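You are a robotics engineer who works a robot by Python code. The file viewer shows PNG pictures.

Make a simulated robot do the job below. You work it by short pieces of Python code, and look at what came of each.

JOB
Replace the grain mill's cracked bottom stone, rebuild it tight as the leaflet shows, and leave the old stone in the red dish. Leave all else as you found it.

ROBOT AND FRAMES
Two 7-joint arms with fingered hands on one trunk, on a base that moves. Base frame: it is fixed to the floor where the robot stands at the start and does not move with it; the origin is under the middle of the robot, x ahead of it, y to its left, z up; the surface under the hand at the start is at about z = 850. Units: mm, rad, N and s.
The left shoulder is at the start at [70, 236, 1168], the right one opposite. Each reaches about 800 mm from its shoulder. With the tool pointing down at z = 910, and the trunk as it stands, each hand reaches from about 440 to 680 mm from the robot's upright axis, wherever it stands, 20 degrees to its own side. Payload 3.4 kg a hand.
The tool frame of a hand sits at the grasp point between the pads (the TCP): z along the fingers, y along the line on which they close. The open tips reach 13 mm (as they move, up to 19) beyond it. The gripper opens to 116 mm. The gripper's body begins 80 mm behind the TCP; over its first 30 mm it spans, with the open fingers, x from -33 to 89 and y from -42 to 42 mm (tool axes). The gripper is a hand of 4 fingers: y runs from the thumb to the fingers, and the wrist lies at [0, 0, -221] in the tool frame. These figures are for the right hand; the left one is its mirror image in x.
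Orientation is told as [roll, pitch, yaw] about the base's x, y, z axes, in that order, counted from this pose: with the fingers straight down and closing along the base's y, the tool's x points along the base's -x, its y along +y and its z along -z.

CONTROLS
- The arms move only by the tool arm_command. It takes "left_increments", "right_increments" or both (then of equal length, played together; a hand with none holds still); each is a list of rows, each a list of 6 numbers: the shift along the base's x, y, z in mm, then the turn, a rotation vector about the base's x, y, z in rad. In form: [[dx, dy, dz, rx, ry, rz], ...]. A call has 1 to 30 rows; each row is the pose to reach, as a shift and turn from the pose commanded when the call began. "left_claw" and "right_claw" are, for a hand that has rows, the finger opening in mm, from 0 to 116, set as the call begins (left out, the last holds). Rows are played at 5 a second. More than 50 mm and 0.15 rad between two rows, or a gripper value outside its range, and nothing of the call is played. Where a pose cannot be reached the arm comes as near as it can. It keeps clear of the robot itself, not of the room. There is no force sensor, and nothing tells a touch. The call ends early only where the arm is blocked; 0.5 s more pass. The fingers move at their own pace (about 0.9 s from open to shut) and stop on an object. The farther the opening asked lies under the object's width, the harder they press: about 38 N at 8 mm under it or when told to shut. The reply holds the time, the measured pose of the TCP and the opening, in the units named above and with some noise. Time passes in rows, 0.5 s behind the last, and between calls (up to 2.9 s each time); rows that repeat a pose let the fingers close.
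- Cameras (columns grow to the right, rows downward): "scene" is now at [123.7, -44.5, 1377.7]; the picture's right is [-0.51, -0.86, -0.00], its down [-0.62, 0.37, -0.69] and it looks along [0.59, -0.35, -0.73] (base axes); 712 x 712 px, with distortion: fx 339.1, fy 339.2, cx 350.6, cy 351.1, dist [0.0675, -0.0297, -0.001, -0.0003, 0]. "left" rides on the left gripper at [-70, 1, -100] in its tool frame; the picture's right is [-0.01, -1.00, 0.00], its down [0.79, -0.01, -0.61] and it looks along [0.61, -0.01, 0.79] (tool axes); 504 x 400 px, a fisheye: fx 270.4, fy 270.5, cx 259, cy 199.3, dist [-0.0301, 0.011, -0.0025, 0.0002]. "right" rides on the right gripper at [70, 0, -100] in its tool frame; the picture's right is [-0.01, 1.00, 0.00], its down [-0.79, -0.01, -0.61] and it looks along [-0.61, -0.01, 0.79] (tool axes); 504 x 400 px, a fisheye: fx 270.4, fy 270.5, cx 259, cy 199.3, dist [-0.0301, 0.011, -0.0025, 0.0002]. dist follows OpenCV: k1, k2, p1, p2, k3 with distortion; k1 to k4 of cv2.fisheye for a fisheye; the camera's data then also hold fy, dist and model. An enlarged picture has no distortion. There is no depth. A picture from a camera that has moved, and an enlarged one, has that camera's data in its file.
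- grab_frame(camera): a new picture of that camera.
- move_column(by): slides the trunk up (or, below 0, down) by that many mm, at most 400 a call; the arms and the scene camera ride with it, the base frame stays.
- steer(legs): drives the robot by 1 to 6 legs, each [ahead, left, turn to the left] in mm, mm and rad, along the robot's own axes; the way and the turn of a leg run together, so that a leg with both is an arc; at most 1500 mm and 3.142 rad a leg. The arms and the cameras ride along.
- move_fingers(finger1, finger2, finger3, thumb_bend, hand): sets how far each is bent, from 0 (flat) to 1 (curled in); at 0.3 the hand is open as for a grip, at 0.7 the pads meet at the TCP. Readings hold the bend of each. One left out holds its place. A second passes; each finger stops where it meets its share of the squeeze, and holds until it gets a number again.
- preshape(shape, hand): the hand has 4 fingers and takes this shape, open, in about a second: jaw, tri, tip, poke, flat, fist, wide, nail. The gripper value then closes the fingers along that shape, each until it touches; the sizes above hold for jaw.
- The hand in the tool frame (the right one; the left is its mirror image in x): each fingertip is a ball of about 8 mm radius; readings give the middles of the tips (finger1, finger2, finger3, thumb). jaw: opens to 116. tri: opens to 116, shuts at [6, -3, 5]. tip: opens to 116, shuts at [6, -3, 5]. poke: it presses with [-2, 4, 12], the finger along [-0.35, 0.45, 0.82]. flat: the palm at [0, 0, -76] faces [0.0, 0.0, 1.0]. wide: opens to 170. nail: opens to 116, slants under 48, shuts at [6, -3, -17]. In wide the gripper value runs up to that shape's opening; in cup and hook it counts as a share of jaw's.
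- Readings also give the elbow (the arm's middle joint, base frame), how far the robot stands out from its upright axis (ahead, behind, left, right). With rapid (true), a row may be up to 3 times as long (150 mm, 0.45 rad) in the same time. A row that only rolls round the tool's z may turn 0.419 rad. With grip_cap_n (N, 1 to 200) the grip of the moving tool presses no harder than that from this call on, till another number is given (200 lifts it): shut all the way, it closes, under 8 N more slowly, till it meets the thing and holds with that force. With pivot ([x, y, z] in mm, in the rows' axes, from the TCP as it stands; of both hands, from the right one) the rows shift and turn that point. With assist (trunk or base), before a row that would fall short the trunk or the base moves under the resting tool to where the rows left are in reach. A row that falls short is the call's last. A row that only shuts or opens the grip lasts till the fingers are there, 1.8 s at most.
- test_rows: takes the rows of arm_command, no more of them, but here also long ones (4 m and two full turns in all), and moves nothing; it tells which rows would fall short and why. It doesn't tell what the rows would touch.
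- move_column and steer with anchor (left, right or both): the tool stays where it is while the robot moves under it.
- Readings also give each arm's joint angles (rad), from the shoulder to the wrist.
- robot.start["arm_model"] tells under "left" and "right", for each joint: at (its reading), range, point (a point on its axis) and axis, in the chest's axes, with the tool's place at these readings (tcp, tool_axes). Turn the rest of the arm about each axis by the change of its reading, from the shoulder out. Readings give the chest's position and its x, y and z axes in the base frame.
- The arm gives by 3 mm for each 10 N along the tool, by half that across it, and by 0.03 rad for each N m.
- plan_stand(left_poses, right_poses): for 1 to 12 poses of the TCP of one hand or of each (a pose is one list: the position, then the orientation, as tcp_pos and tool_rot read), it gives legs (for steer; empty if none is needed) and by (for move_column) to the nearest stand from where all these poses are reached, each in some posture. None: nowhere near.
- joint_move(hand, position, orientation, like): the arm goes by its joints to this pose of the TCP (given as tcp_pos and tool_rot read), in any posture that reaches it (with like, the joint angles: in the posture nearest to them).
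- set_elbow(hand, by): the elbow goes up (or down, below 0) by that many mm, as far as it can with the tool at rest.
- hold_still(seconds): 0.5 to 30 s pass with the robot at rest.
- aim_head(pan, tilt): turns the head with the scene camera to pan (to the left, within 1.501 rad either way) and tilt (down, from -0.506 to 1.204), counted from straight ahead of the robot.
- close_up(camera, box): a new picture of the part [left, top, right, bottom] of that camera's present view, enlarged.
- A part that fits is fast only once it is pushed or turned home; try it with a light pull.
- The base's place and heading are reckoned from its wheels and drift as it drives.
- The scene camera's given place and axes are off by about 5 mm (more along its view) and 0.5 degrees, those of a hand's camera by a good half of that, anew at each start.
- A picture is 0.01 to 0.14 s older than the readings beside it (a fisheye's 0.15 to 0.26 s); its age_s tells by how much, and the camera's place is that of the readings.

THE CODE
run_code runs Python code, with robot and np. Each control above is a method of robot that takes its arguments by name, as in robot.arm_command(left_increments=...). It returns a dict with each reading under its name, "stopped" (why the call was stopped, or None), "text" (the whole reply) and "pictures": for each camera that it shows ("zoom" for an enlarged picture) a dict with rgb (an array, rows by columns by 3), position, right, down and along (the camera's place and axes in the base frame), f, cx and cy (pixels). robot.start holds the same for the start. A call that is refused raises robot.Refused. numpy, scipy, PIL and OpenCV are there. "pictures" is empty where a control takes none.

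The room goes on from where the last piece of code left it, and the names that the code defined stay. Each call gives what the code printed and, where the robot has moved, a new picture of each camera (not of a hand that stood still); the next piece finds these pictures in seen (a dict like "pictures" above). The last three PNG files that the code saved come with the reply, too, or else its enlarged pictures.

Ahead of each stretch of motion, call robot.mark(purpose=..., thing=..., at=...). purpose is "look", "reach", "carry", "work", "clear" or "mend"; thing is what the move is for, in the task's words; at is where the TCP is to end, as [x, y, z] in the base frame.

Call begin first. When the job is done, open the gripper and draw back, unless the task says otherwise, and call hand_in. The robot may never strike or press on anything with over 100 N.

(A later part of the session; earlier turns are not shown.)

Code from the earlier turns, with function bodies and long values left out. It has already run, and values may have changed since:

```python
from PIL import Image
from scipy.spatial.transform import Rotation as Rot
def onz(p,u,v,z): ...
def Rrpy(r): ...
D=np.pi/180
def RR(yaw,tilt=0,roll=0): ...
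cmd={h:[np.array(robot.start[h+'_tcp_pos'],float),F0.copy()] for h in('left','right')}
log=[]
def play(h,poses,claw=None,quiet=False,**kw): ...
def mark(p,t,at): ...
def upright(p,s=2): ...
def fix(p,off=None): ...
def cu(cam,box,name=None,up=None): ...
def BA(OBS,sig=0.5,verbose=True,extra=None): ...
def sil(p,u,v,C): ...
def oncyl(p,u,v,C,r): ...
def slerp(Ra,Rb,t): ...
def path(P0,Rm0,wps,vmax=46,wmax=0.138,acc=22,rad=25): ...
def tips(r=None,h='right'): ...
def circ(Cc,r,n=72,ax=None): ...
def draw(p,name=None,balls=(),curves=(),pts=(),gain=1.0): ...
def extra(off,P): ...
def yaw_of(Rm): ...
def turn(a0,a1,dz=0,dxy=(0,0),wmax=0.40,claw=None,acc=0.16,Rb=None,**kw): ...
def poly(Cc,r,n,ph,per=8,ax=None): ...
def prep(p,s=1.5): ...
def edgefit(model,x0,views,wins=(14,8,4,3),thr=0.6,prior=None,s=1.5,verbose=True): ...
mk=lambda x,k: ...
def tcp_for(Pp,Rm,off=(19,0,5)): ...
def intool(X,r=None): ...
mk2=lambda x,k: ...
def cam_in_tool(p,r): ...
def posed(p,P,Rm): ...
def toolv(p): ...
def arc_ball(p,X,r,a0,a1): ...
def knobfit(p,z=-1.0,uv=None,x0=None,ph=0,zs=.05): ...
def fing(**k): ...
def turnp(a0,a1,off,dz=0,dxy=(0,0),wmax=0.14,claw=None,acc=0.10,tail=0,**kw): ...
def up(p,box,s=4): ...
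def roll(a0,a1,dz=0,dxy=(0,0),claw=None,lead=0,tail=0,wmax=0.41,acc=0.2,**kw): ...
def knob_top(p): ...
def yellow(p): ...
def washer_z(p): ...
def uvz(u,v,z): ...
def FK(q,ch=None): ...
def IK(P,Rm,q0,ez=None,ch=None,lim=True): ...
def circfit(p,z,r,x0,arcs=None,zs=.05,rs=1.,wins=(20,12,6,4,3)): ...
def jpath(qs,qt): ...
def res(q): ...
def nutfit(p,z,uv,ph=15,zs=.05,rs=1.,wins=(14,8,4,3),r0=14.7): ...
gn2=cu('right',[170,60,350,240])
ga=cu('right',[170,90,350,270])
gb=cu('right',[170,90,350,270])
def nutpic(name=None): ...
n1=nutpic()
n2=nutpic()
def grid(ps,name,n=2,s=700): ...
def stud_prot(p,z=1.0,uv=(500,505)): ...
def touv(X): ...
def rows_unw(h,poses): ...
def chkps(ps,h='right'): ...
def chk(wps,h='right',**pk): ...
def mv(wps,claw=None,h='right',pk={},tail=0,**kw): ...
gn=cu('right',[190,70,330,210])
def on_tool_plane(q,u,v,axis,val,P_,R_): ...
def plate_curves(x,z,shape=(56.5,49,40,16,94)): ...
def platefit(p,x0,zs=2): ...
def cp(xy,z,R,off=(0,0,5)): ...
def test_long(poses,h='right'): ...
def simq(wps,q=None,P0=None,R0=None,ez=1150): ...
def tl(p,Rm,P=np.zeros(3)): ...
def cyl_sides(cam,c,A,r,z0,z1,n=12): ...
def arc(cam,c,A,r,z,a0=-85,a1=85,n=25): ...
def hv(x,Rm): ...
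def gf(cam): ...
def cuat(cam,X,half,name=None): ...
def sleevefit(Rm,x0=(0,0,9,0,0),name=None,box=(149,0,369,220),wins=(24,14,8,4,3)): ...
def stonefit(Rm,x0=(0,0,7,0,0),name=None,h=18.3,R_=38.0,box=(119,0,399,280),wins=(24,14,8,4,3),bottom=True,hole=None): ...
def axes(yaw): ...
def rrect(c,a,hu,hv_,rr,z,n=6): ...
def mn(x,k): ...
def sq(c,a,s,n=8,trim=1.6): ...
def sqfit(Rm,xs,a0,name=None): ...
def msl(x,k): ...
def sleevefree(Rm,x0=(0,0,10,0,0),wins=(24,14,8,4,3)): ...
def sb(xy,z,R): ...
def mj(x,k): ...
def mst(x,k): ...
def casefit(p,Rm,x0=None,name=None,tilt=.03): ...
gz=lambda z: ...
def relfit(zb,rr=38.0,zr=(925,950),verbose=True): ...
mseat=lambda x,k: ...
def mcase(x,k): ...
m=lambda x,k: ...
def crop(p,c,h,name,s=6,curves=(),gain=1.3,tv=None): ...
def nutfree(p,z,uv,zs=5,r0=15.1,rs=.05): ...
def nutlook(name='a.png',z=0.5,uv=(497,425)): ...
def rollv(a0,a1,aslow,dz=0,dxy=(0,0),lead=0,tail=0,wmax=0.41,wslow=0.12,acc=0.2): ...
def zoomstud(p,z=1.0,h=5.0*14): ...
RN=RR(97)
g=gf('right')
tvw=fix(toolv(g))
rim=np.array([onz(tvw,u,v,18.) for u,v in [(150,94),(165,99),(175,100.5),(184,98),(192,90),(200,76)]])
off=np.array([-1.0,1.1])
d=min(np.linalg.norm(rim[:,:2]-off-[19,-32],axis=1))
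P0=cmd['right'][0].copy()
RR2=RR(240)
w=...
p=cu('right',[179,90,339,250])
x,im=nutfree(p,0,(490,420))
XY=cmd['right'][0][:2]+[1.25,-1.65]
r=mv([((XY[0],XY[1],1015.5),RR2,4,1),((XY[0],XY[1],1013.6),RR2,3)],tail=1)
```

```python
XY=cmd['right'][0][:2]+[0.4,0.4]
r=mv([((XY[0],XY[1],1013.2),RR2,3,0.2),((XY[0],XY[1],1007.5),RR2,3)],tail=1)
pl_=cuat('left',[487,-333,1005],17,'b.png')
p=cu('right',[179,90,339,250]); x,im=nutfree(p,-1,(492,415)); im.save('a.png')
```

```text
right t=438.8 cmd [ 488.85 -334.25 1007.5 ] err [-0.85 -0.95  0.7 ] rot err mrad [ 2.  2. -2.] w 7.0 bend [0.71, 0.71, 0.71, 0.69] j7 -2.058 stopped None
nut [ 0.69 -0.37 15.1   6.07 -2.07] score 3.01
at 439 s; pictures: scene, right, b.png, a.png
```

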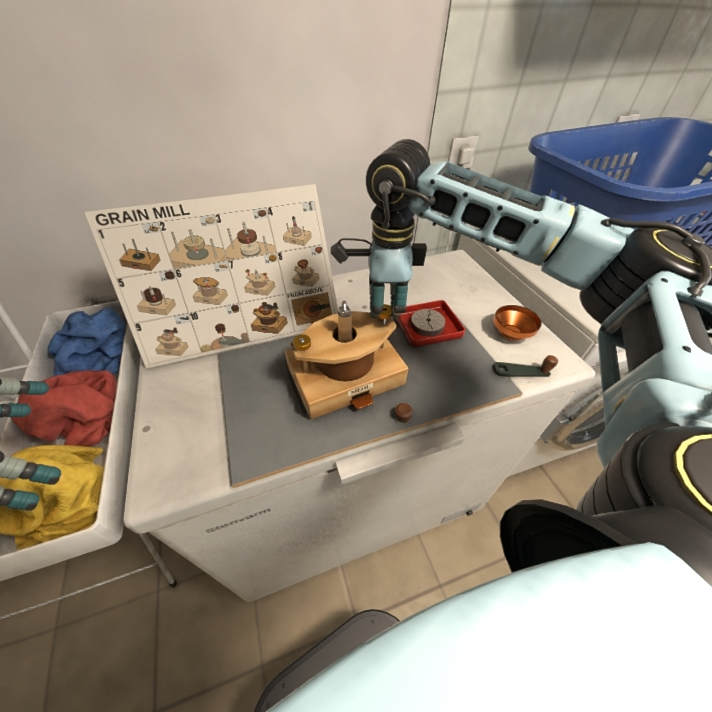

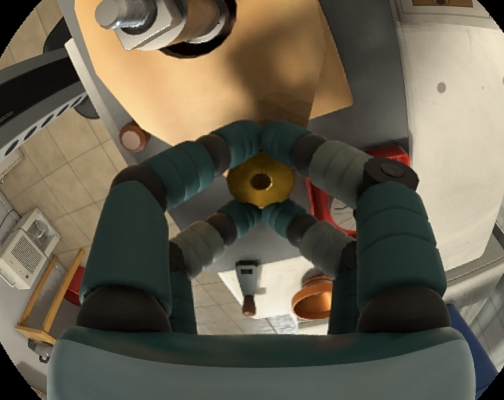

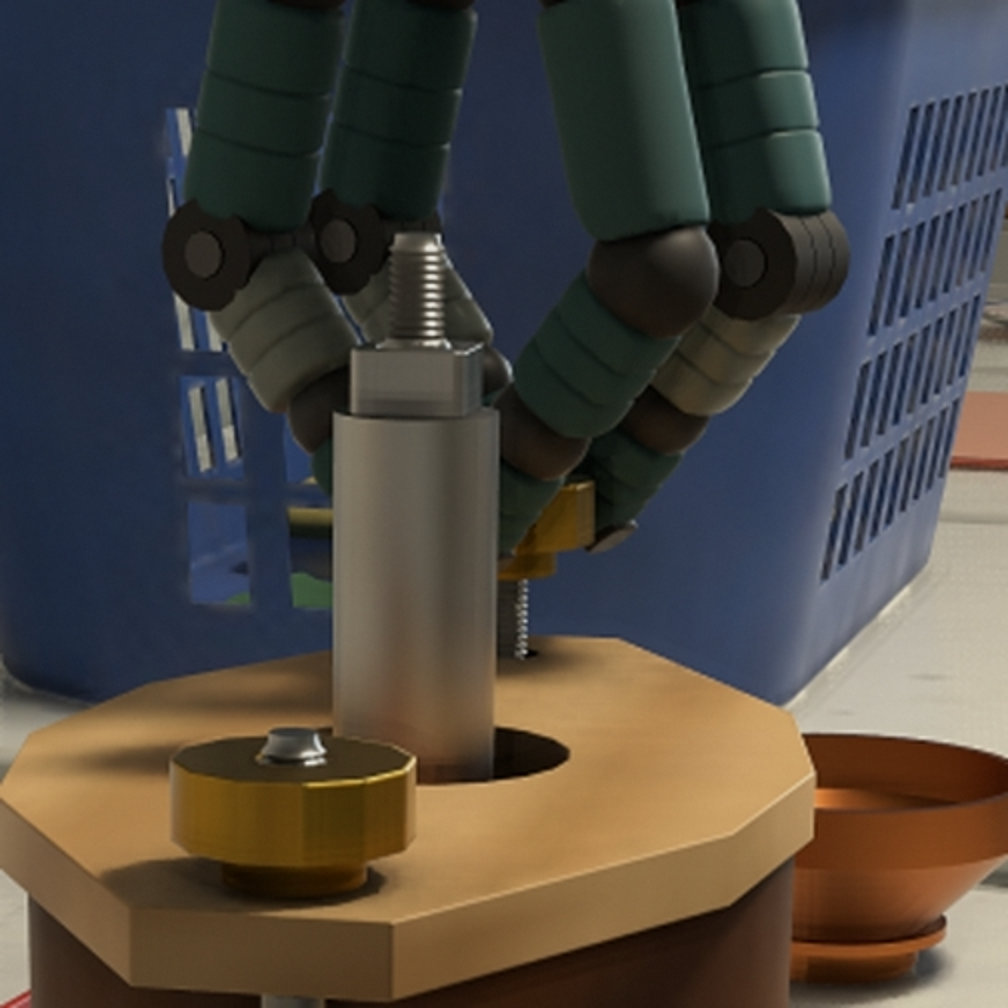

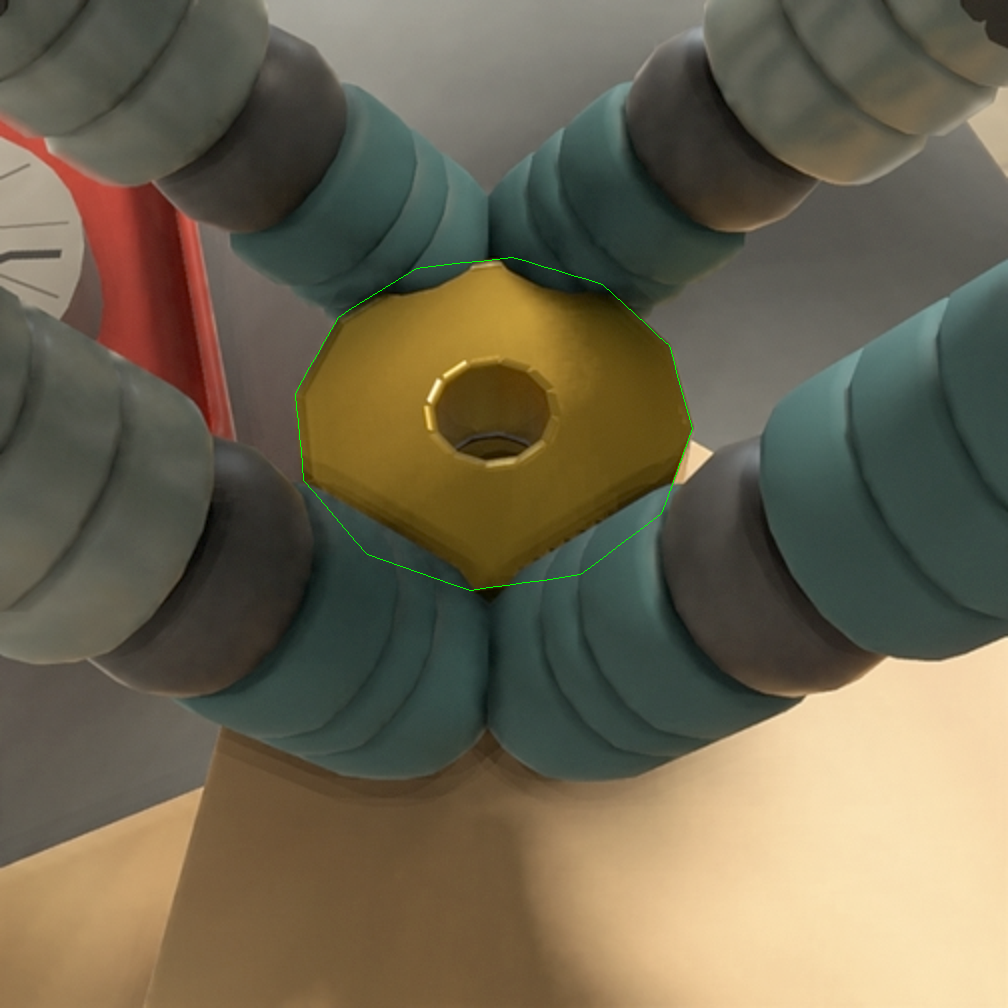

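```python
XR=np.array([488.5,-333.9])
mark('work','right brass nut',[XR[0],XR[1],997])
ps=path(cmd['right'][0],cmd['right'][1],[((XR[0],XR[1],997.9),RR2,4)])
old=cmd['right']; cmd['right']=[ps[-1][0].copy(),RR2]; ps2=roll(240,-46,dz=-1.1); cmd['right']=old
r=play('right',ps+ps2); print(r['right_fingertips'])
r=play('right',roll(-46,282,dz=2.6,lead=2,tail=1),claw=30); print(r['right_fingertips'])
x,pr=nutlook()
pl_=cuat('left',[487,-333,1000],17,'b.png')
```

```text
right t=442.7 cmd [ 488.5 -333.9  996.8] err [0.1 0.9 0.8] rot err mrad [-2.  5. -3.] w 6.6 bend [0.71, 0.71, 0.72, 0.68] j7 2.932 stopped None
[[19.1, 5.6, 3.4], [-18.7, 7.0, 2.2], [-19.0, -6.1, 2.3], [20.0, -7.0, 3.3]]
right t=447.5 cmd [ 488.5 -333.9  999.4] err [0.  1.1 1.3] rot err mrad [2. 0. 5.] w 29.6 bend [0.6, 0.59, 0.59, 0.6] j7 -2.796 stopped None
[[20.1, 23.2, 4.7], [-19.3, 22.7, 4.8], [-19.4, -23.0, 3.4], [18.9, -23.3, 5.5]]
nut [-0.88 -0.65 15.1  -0.09  1.54] score 4.0
stud proud 0.38 (px 3775)  phase rel mill 19.5  nut in cmd terms [ 488.05 -334.9   997.86]
at 447 s; pictures: scene, right, a.png, b.png
```

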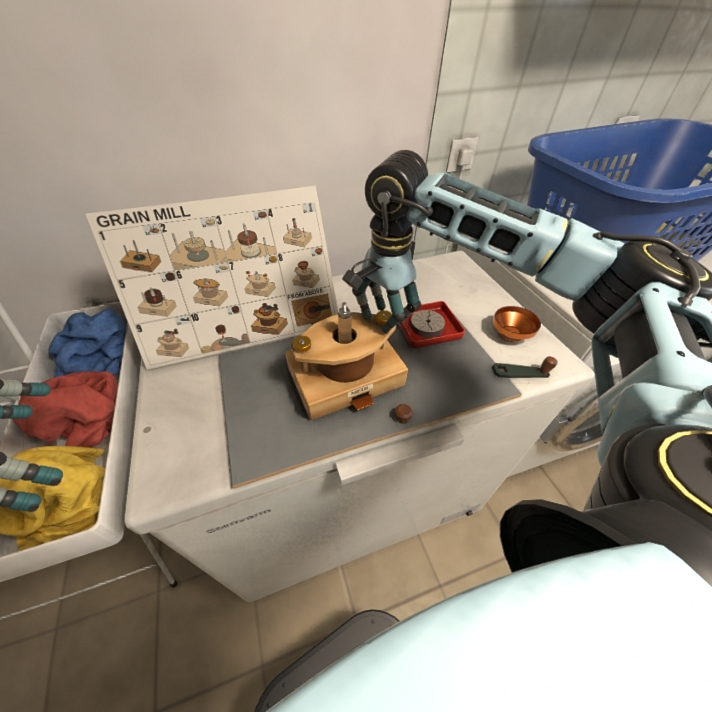

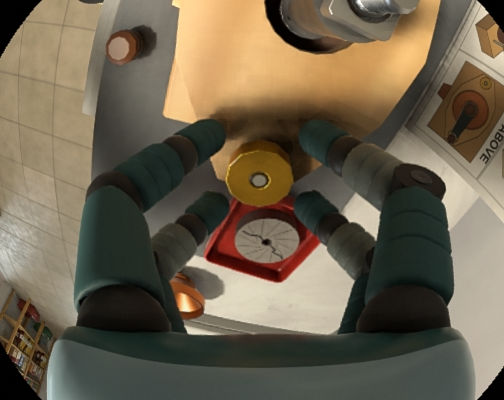

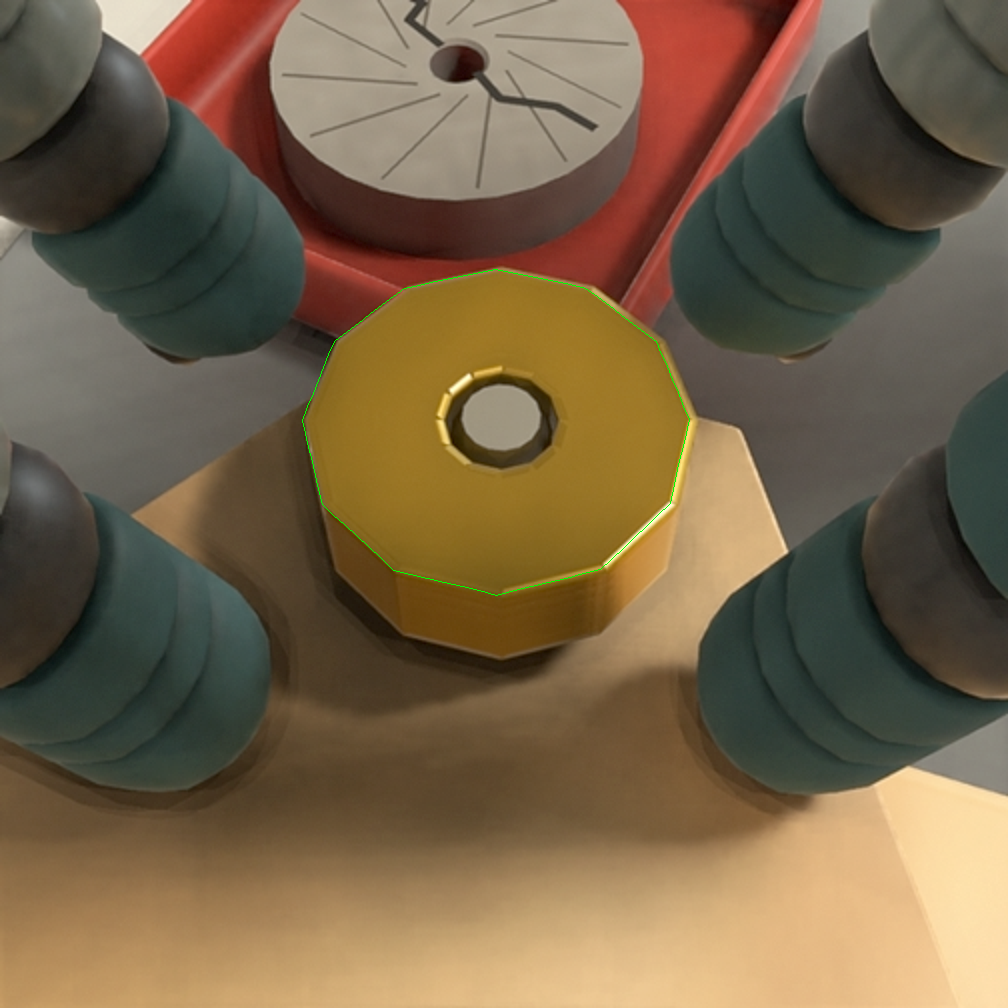

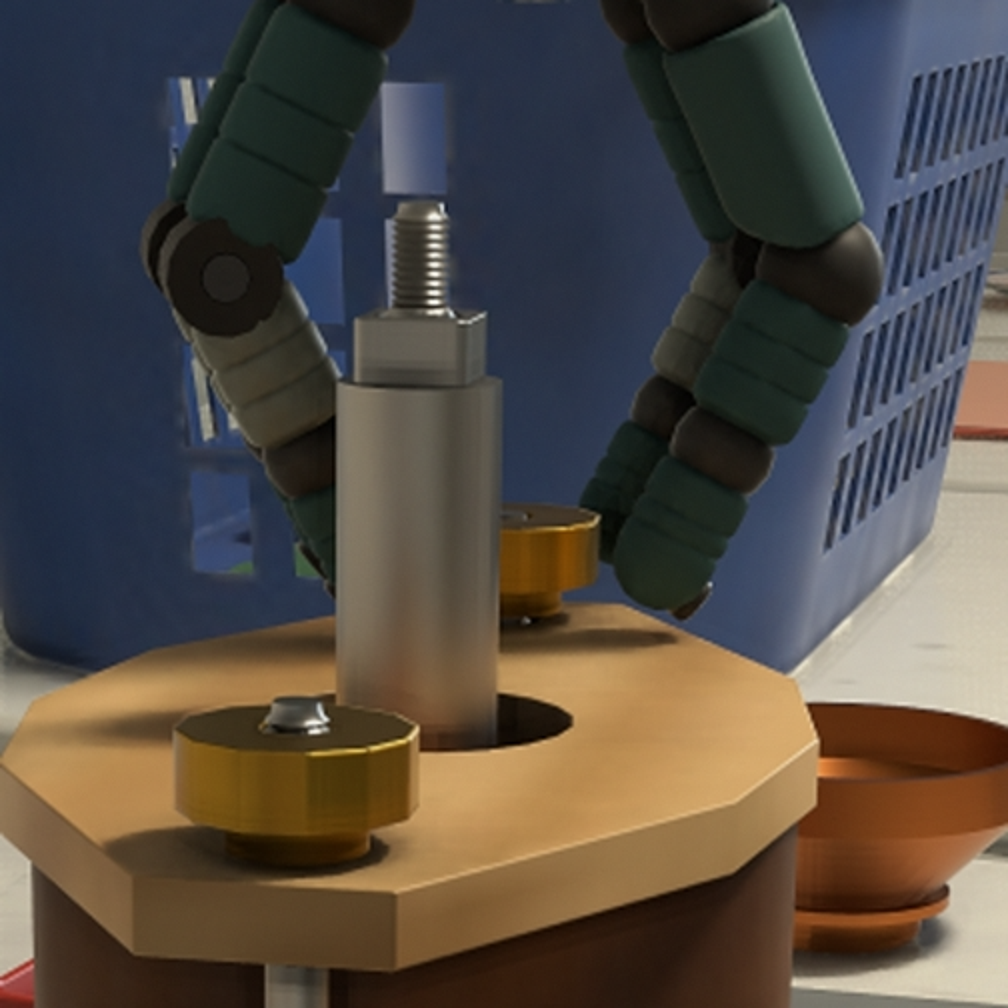

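```python
r=play('right',roll(282,-46,dz=-1.4,dxy=(-0.2,-0.4),lead=2),claw=4,grip_cap_n=8); print(r['right_fingertips'])
r=play('right',roll(-46,282,dz=0.2,lead=2,tail=1),claw=30)
x,pr=nutlook()
if 1.0<pr<2.0 and np.hypot(x[0],x[1])<2:
    r=play('right',roll(282,-46,dz=-1.2,lead=2),claw=4,grip_cap_n=8); print(r['right_fingertips'])
    r=play('right',roll(-46,282,dz=0.2,lead=2,tail=1),claw=30)
    x,pr=nutlook()
pl_=cuat('left',[487,-333,1000],17,'b.png')
pR3=cu('right',[203,122,317,236]); zoomstud(pR3).save('c.png')
```

```text
right t=452.7 cmd [ 488.3 -334.3  998. ] err [-1.1  1.3  0.3] rot err mrad [ 0.  3. -1.] w 4.3 bend [0.71, 0.7, 0.7, 0.69] j7 2.93 stopped None
[[19.1, 5.8, 2.7], [-19.2, 8.6, 3.4], [-18.2, -8.9, 3.8], [18.4, -8.2, 4.0]]
right t=457.4 cmd [ 488.3 -334.3  998.2] err [0.5 0.8 0.7] rot err mrad [ 1. -4.  1.] w 29.8 bend [0.6, 0.6, 0.6, 0.6] j7 -2.794 stopped None
nut [-0.29 -0.24 15.1  10.99  0.87] score 4.0
stud proud 1.55 (px 3840)  phase rel mill 8.2  nut in cmd terms [ 488.12 -334.64  997.33]
right t=462.4 cmd [ 488.3 -334.3  997. ] err [0.2 0.7 1.1] rot err mrad [ 2.  2. -0.] w 4.2 bend [0.7, 0.7, 0.7, 0.69] j7 2.927 stopped None
[[19.4, 7.9, 2.8], [-18.6, 7.9, 3.5], [-19.4, -8.5, 3.7], [18.9, -8.5, 3.8]]
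right t=467.1 cmd [ 488.3 -334.3  997.2] err [ 0.8 -0.1  0.5] rot err mrad [3. 4. 4.] w 29.9 bend [0.6, 0.6, 0.6, 0.59] j7 -2.8 stopped None
nut [-0.42 -1.06 15.1  24.95  1.26] score 3.57
stud proud 2.15 (px 3949)  phase rel mill 24.4  nut in cmd terms [ 487.35 -334.93  995.94]
at 467 s; pictures: scene, a.png, b.png, c.png
```

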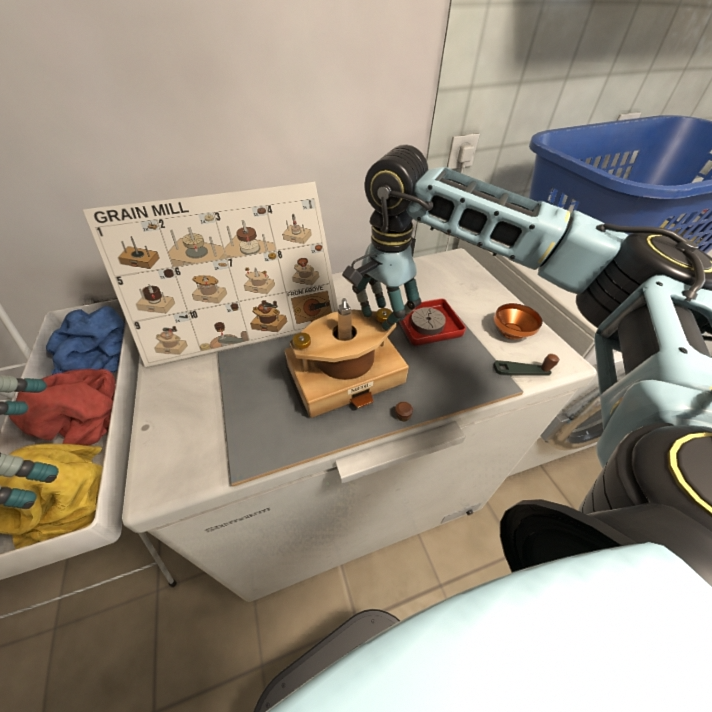

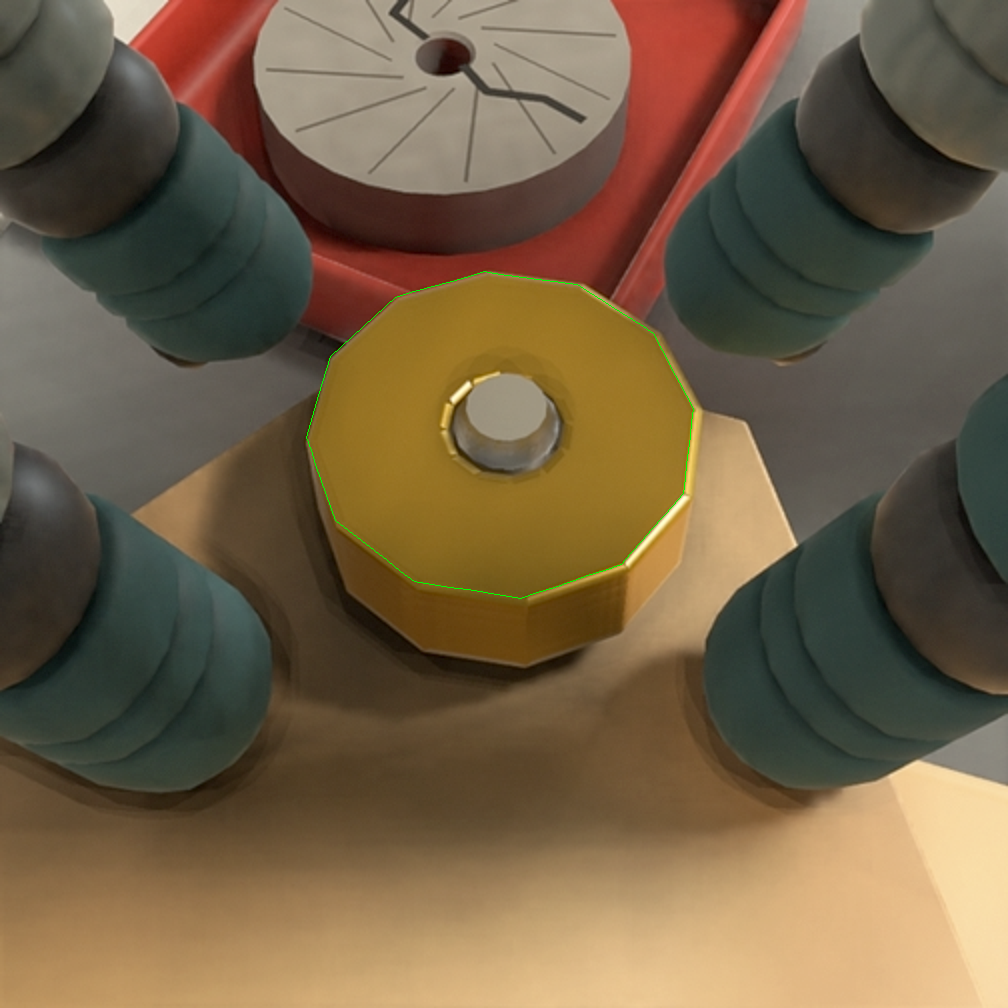

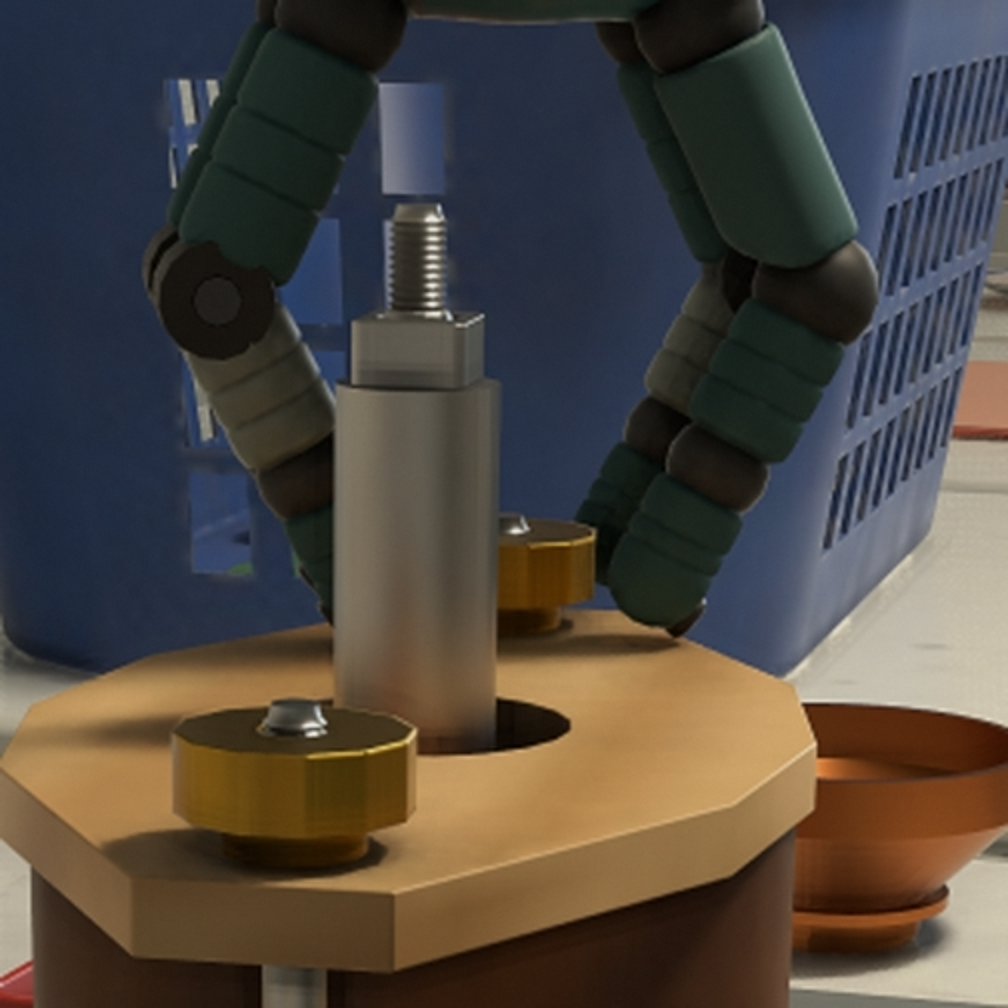

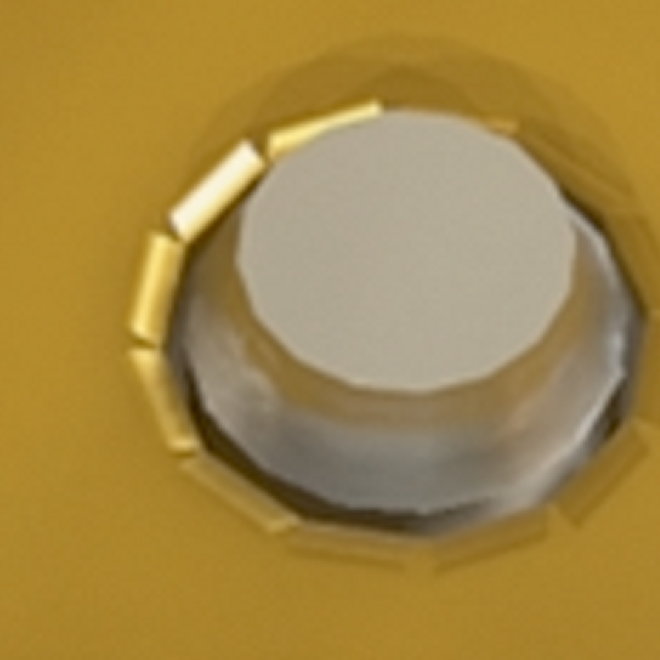

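```python
ps=rollv(282,65,140,dz=-0.4,dxy=(-0.3,-0.1),lead=2,tail=1); print(len(ps))
r=play('right',ps,claw=4,grip_cap_n=12); print(r['right_fingertips'])
x,pr=nutlook()
pl_=cuat('left',[487,-333,1000],17,'b.png')
pR4=cu('right',[203,122,317,236]); zoomstud(pR4).save('c.png')
```

```text
22
right t=472.8 cmd [ 488.  -334.4  996.8] err [-0.2  0.2  0.7] rot err mrad [2. 1. 7.] w 1.6 bend [0.71, 0.69, 0.71, 0.69] j7 0.99 stopped None
[[19.2, 6.3, 2.8], [-19.0, 8.9, 4.4], [-18.4, -6.1, 2.9], [18.9, -10.0, 4.9]]
nut [-0.3   0.2  15.1  -5.71  0.86] score 3.18
stud proud 2.49 (px 4674)  phase rel mill 18.2  nut in cmd terms [ 487.95 -334.04  995.94]
at 473 s; pictures: scene, right, a.png, b.png, c.png
```

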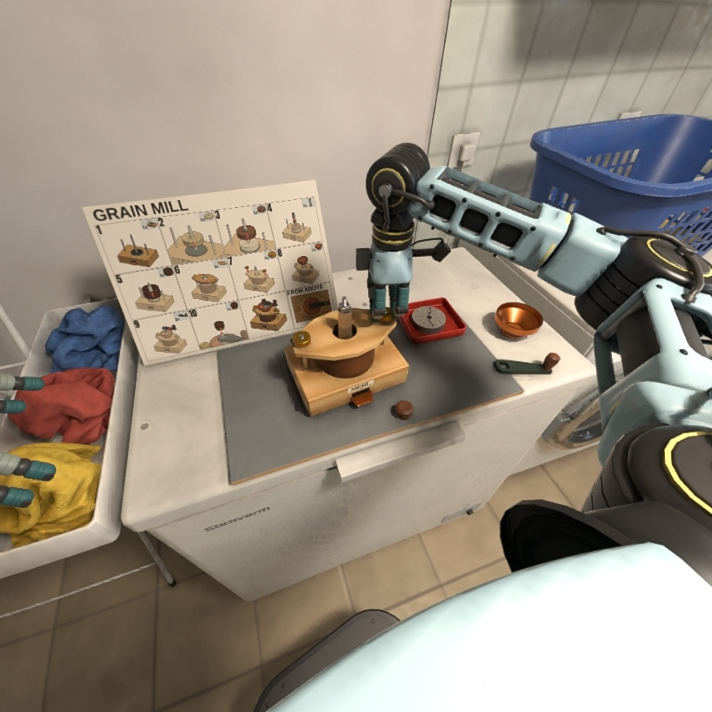

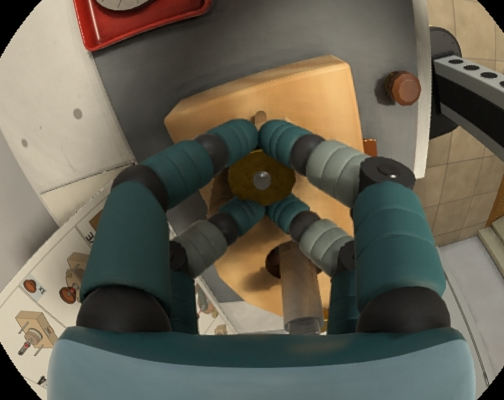

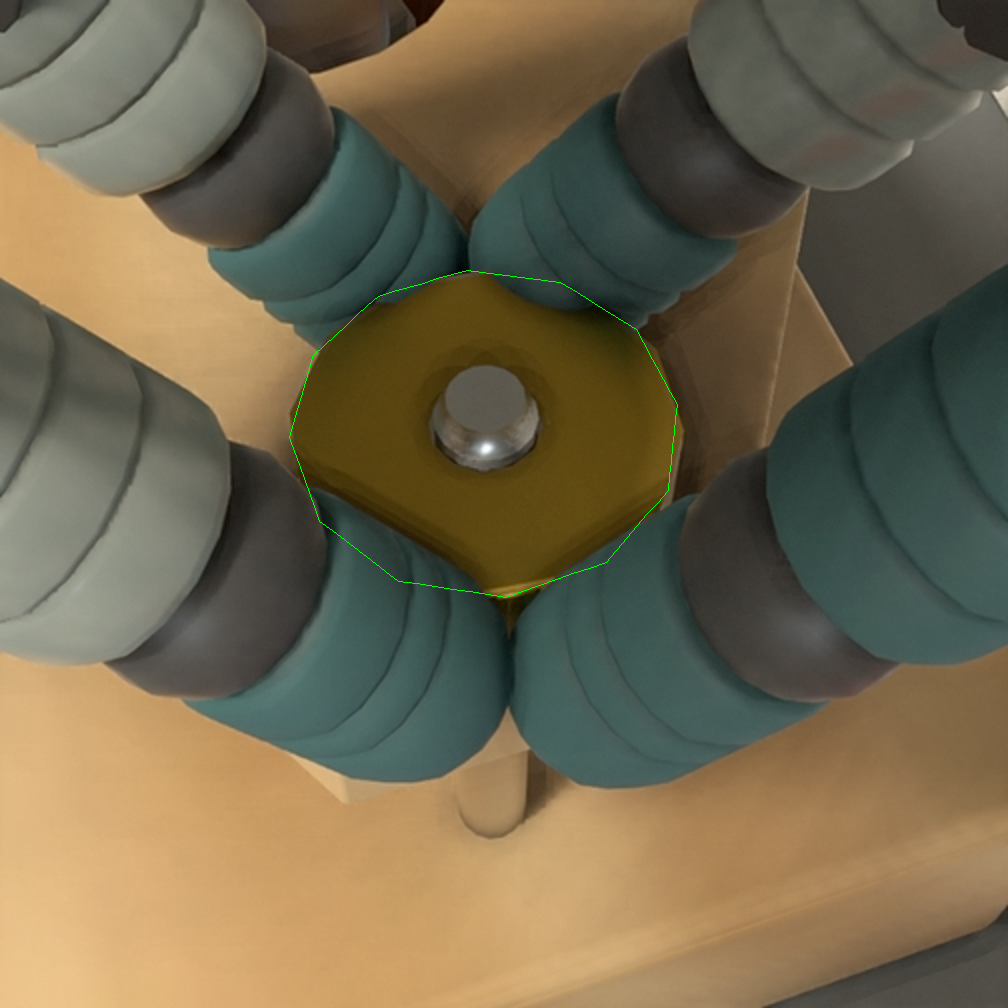

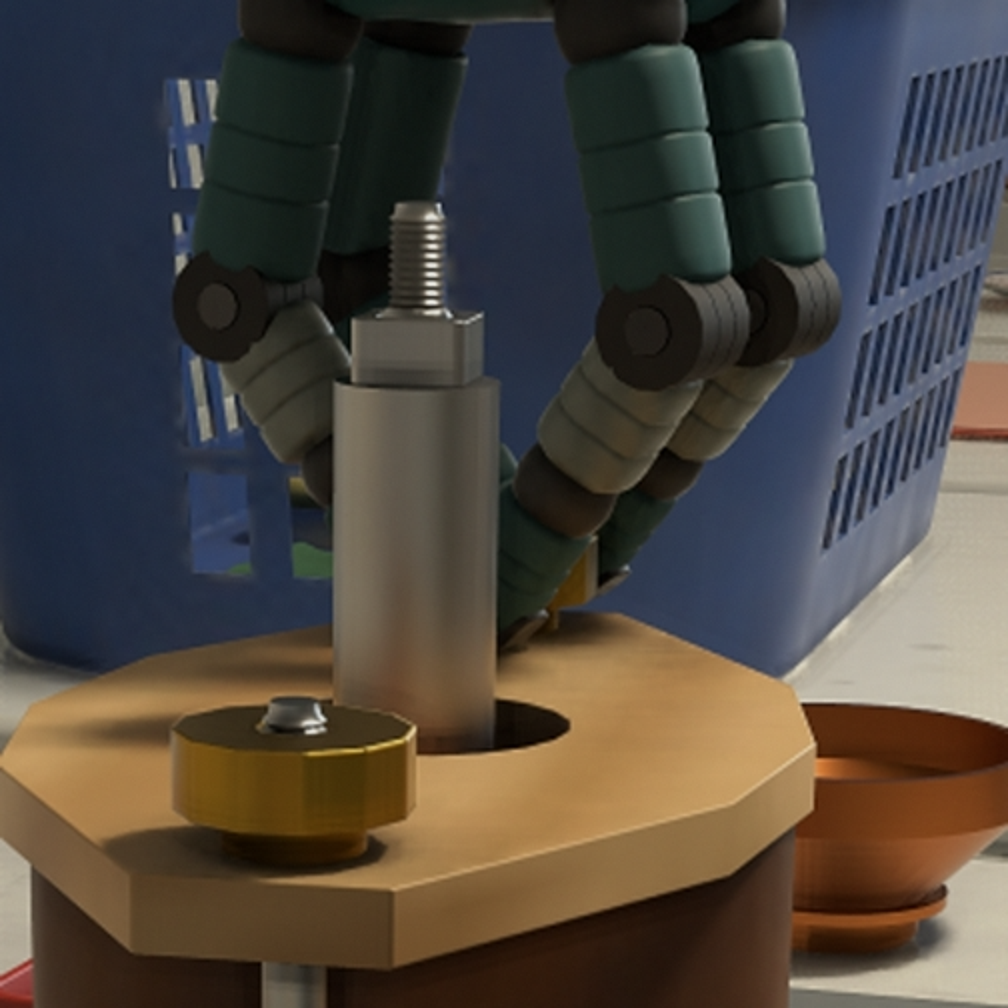

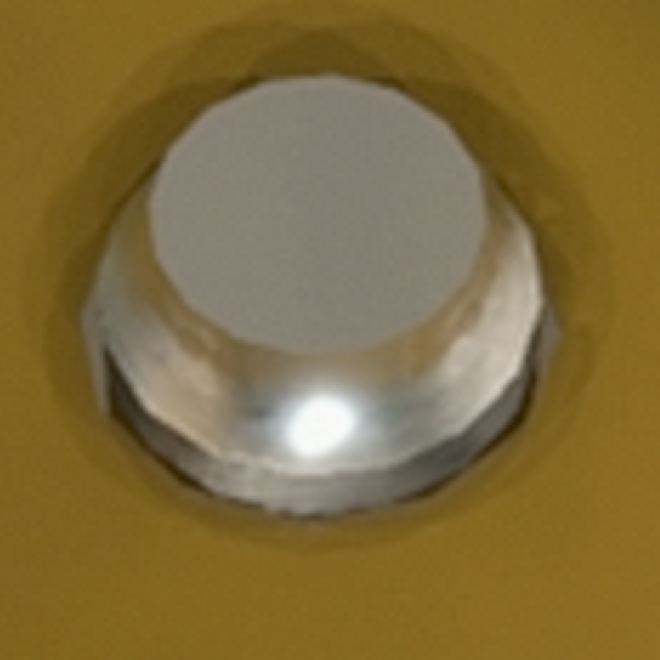

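```python
def pic_phase(p,name=None):
    return p
pa=cu('right',[203,122,317,236])
r=play('right',rollv(65,20,65,dz=-0.1,tail=1,wslow=0.1)); print(r['right_fingertips'])
pR5=cu('right',[203,122,317,236])
I=Image.new('RGB',(1320,660))
for i,q in enumerate([pR4,pR5]): I.paste(zoomstud(q),(i*660,0))
I.save('b.png')
Image.fromarray(np.clip(255*(np.concatenate([pa['rgb'],pR5['rgb']],1)/255.)**(1/1.5),0,255).astype(np.uint8)).save('a.png')
pl_=cuat('left',[487,-333,1000],17,'c.png')
```

```text
right t=475.0 cmd [ 488.  -334.4  996.7] err [-0.2  0.3  0.4] rot err mrad [-1.  2. 13.] w 1.6 bend [0.72, 0.68, 0.72, 0.69] j7 1.77 stopped None
[[19.3, 3.8, 2.9], [-19.2, 10.3, 5.7], [-19.2, -4.1, 2.8], [18.8, -9.1, 5.0]]
at 475 s; pictures: scene, right, b.png, c.png
```

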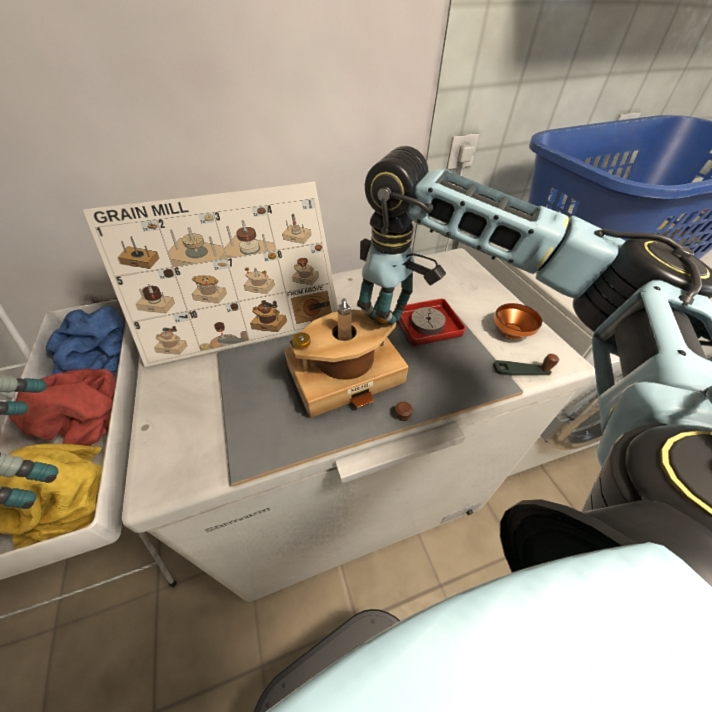

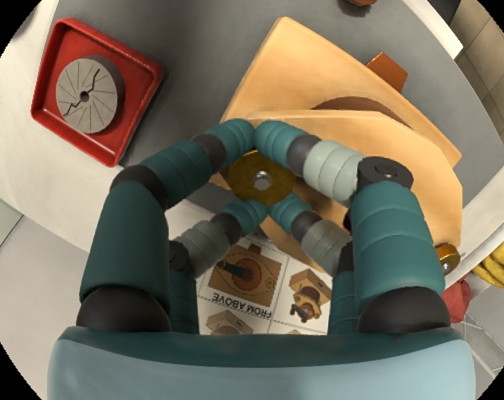

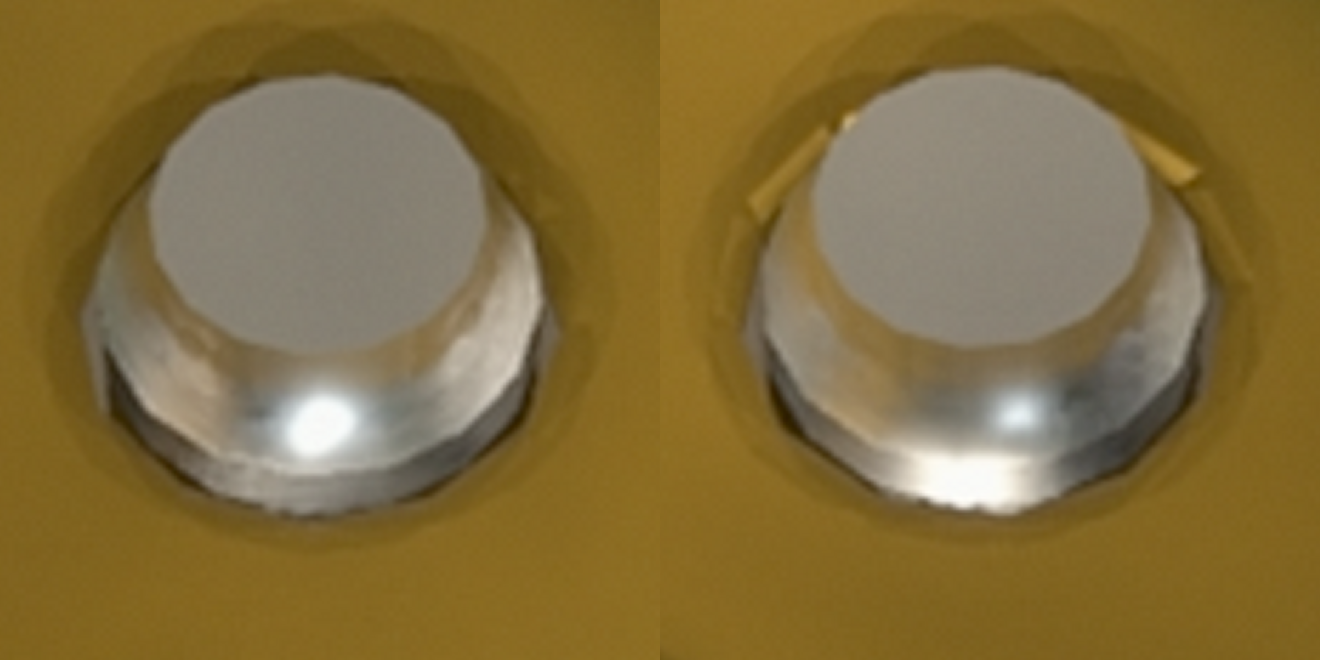

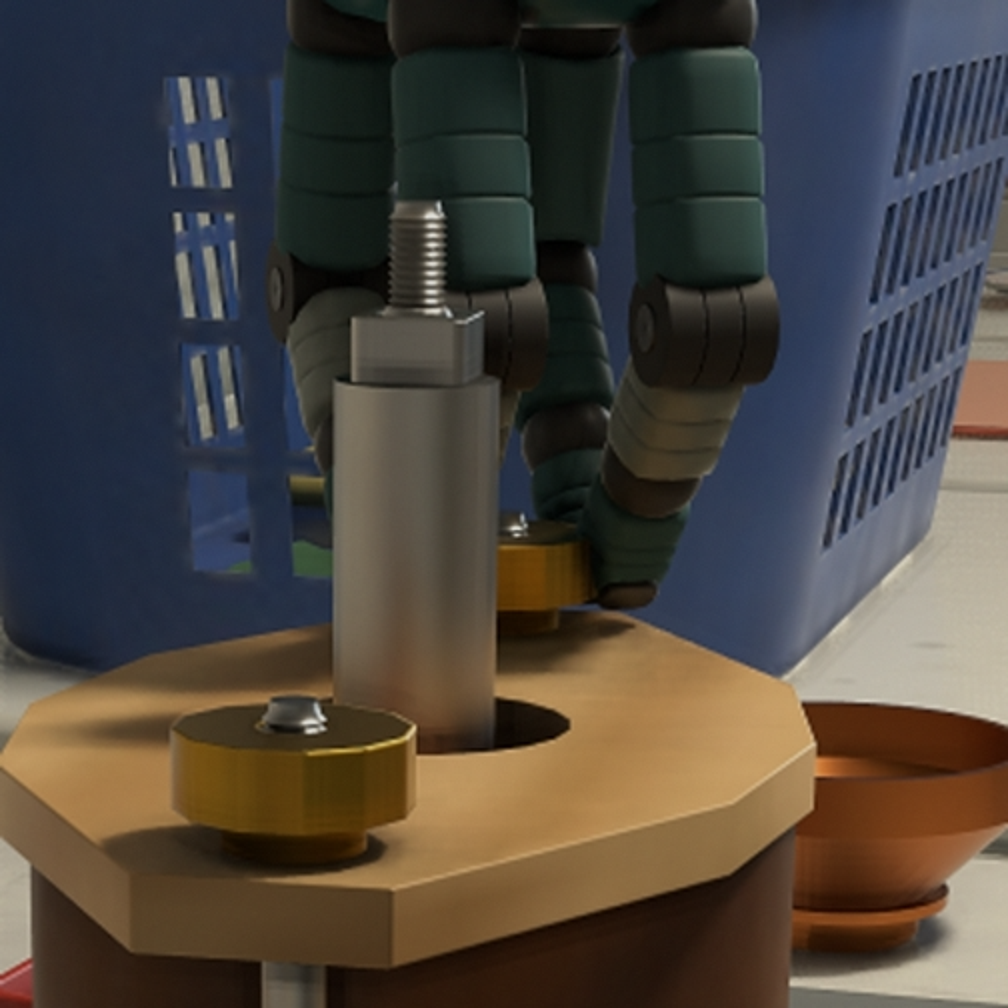

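```python
grid([gn,gn2,gb,ga,n2,n1],'a.png',3,480)
for e in log:
    if e[0] in('right','f') and 95<e[3]['clock']<150: r=e[3]; print(e[0],r['clock'],e[1],round(r['right_tool_rot'][2]/D,1),np.round(1000*Rot.from_matrix(Rrpy(r['right_tool_rot'])@e[2].T).as_rotvec()),r['right_gripper_width'])
```

```text
right 96.1 [ 497.3 -254.4 1019. ] 150.1 [0. 1. 2.] 78.6
right 97.5 [ 497.3 -254.4 1115. ] 150.0 [0. 1. 0.] 78.2
right 101.1 [ 419.74 -647.58  899.8 ] 100.0 [-2.  4.  1.] 77.5
right 103.0 [ 419.74 -647.58  899.3 ] 100.0 [-3.  4.  1.] 106.7
right 104.5 [ 395. -625.  985.] 90.2 [-4. -2.  3.] 106.7
right 109.9 [ 496.56 -344.   1024.  ] -46.8 [-2. -5.  3.] 45.5
right 110.9 [ 494.76 -342.27 1000.  ] -46.8 [-1. -4.  3.] 45.5
right 112.3 [ 494.76 -342.27 1000.  ] -47.0 [ 4.  1. -1.] 21.0
right 113.6 [ 494.76 -342.27 1000.  ] -47.2 [ 0.  0. -4.] 48.4
right 114.6 [ 488.47 -333.91  997.8 ] -47.2 [-1. -1. -4.] 25.7
right 116.2 [ 488.47 -333.91  997.8 ] -47.2 [ 0.  0. -4.] 6.8
right 117.8 [ 488.47 -333.91  997.8 ] -27.2 [ 2.  2. -4.] 3.7
right 121.6 [ 488.47 -333.91  998.4 ] -77.1 [ 0.  3. -1.] 4.0
right 126.1 [ 488.47 -333.91  997.8 ] -47.1 [-7.  0. -2.] 29.2
right 130.8 [ 488.47 -333.91  999.1 ] -77.0 [-2. -0. -0.] 2.9
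right 135.3 [ 488.47 -333.91  998.9 ] -47.0 [-1.  4. -1.] 31.5
right 140.3 [ 488.47 -333.91 1001.5 ] -77.0 [ 3.  2. -0.] 3.2
right 144.8 [ 488.47 -333.91 1000.  ] -47.0 [-1. -1.  0.] 29.2
right 149.8 [ 488.47 -333.91 1003.  ] -77.1 [-1.  2. -1.] 4.3
at 475 s; pictures: a.png
```

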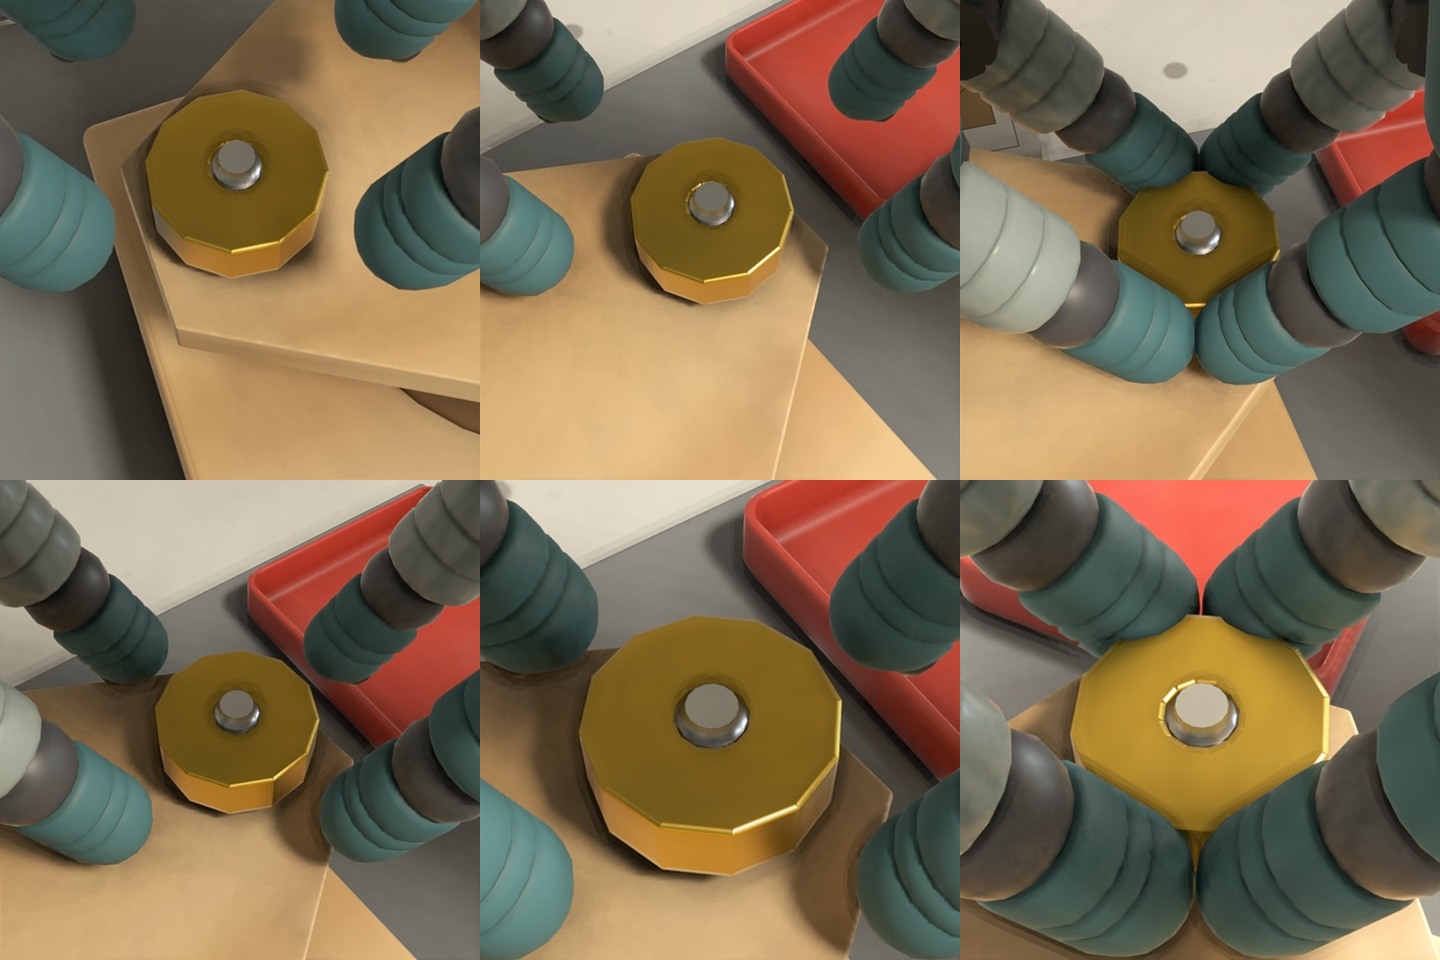

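```python
def zs2_(p,c):
    s=p['f']/2159; h=110*s
    return Image.fromarray(np.clip(255*(p['rgb']/255.)**(1/1.3),0,255).astype(np.uint8)).transform((660,660),Image.EXTENT,(c[0]-h,c[1]-h,c[0]+h,c[1]+h),Image.BICUBIC)
I=Image.new('RGB',(1320,1320))
I.paste(zs2_(ga,(237*2.1,(712-480)*2.1)),(0,0)); I.paste(zs2_(gb,((1198-960)*2.1,232*2.1)),(660,0)); I.paste(zs2_(gn2,((712-480)*2.1,203*2.1)),(0,660)); I.paste(zoomstud(pR5),(660,660))
I.save('a.png')
```

```text
at 475 s; pictures: a.png
```

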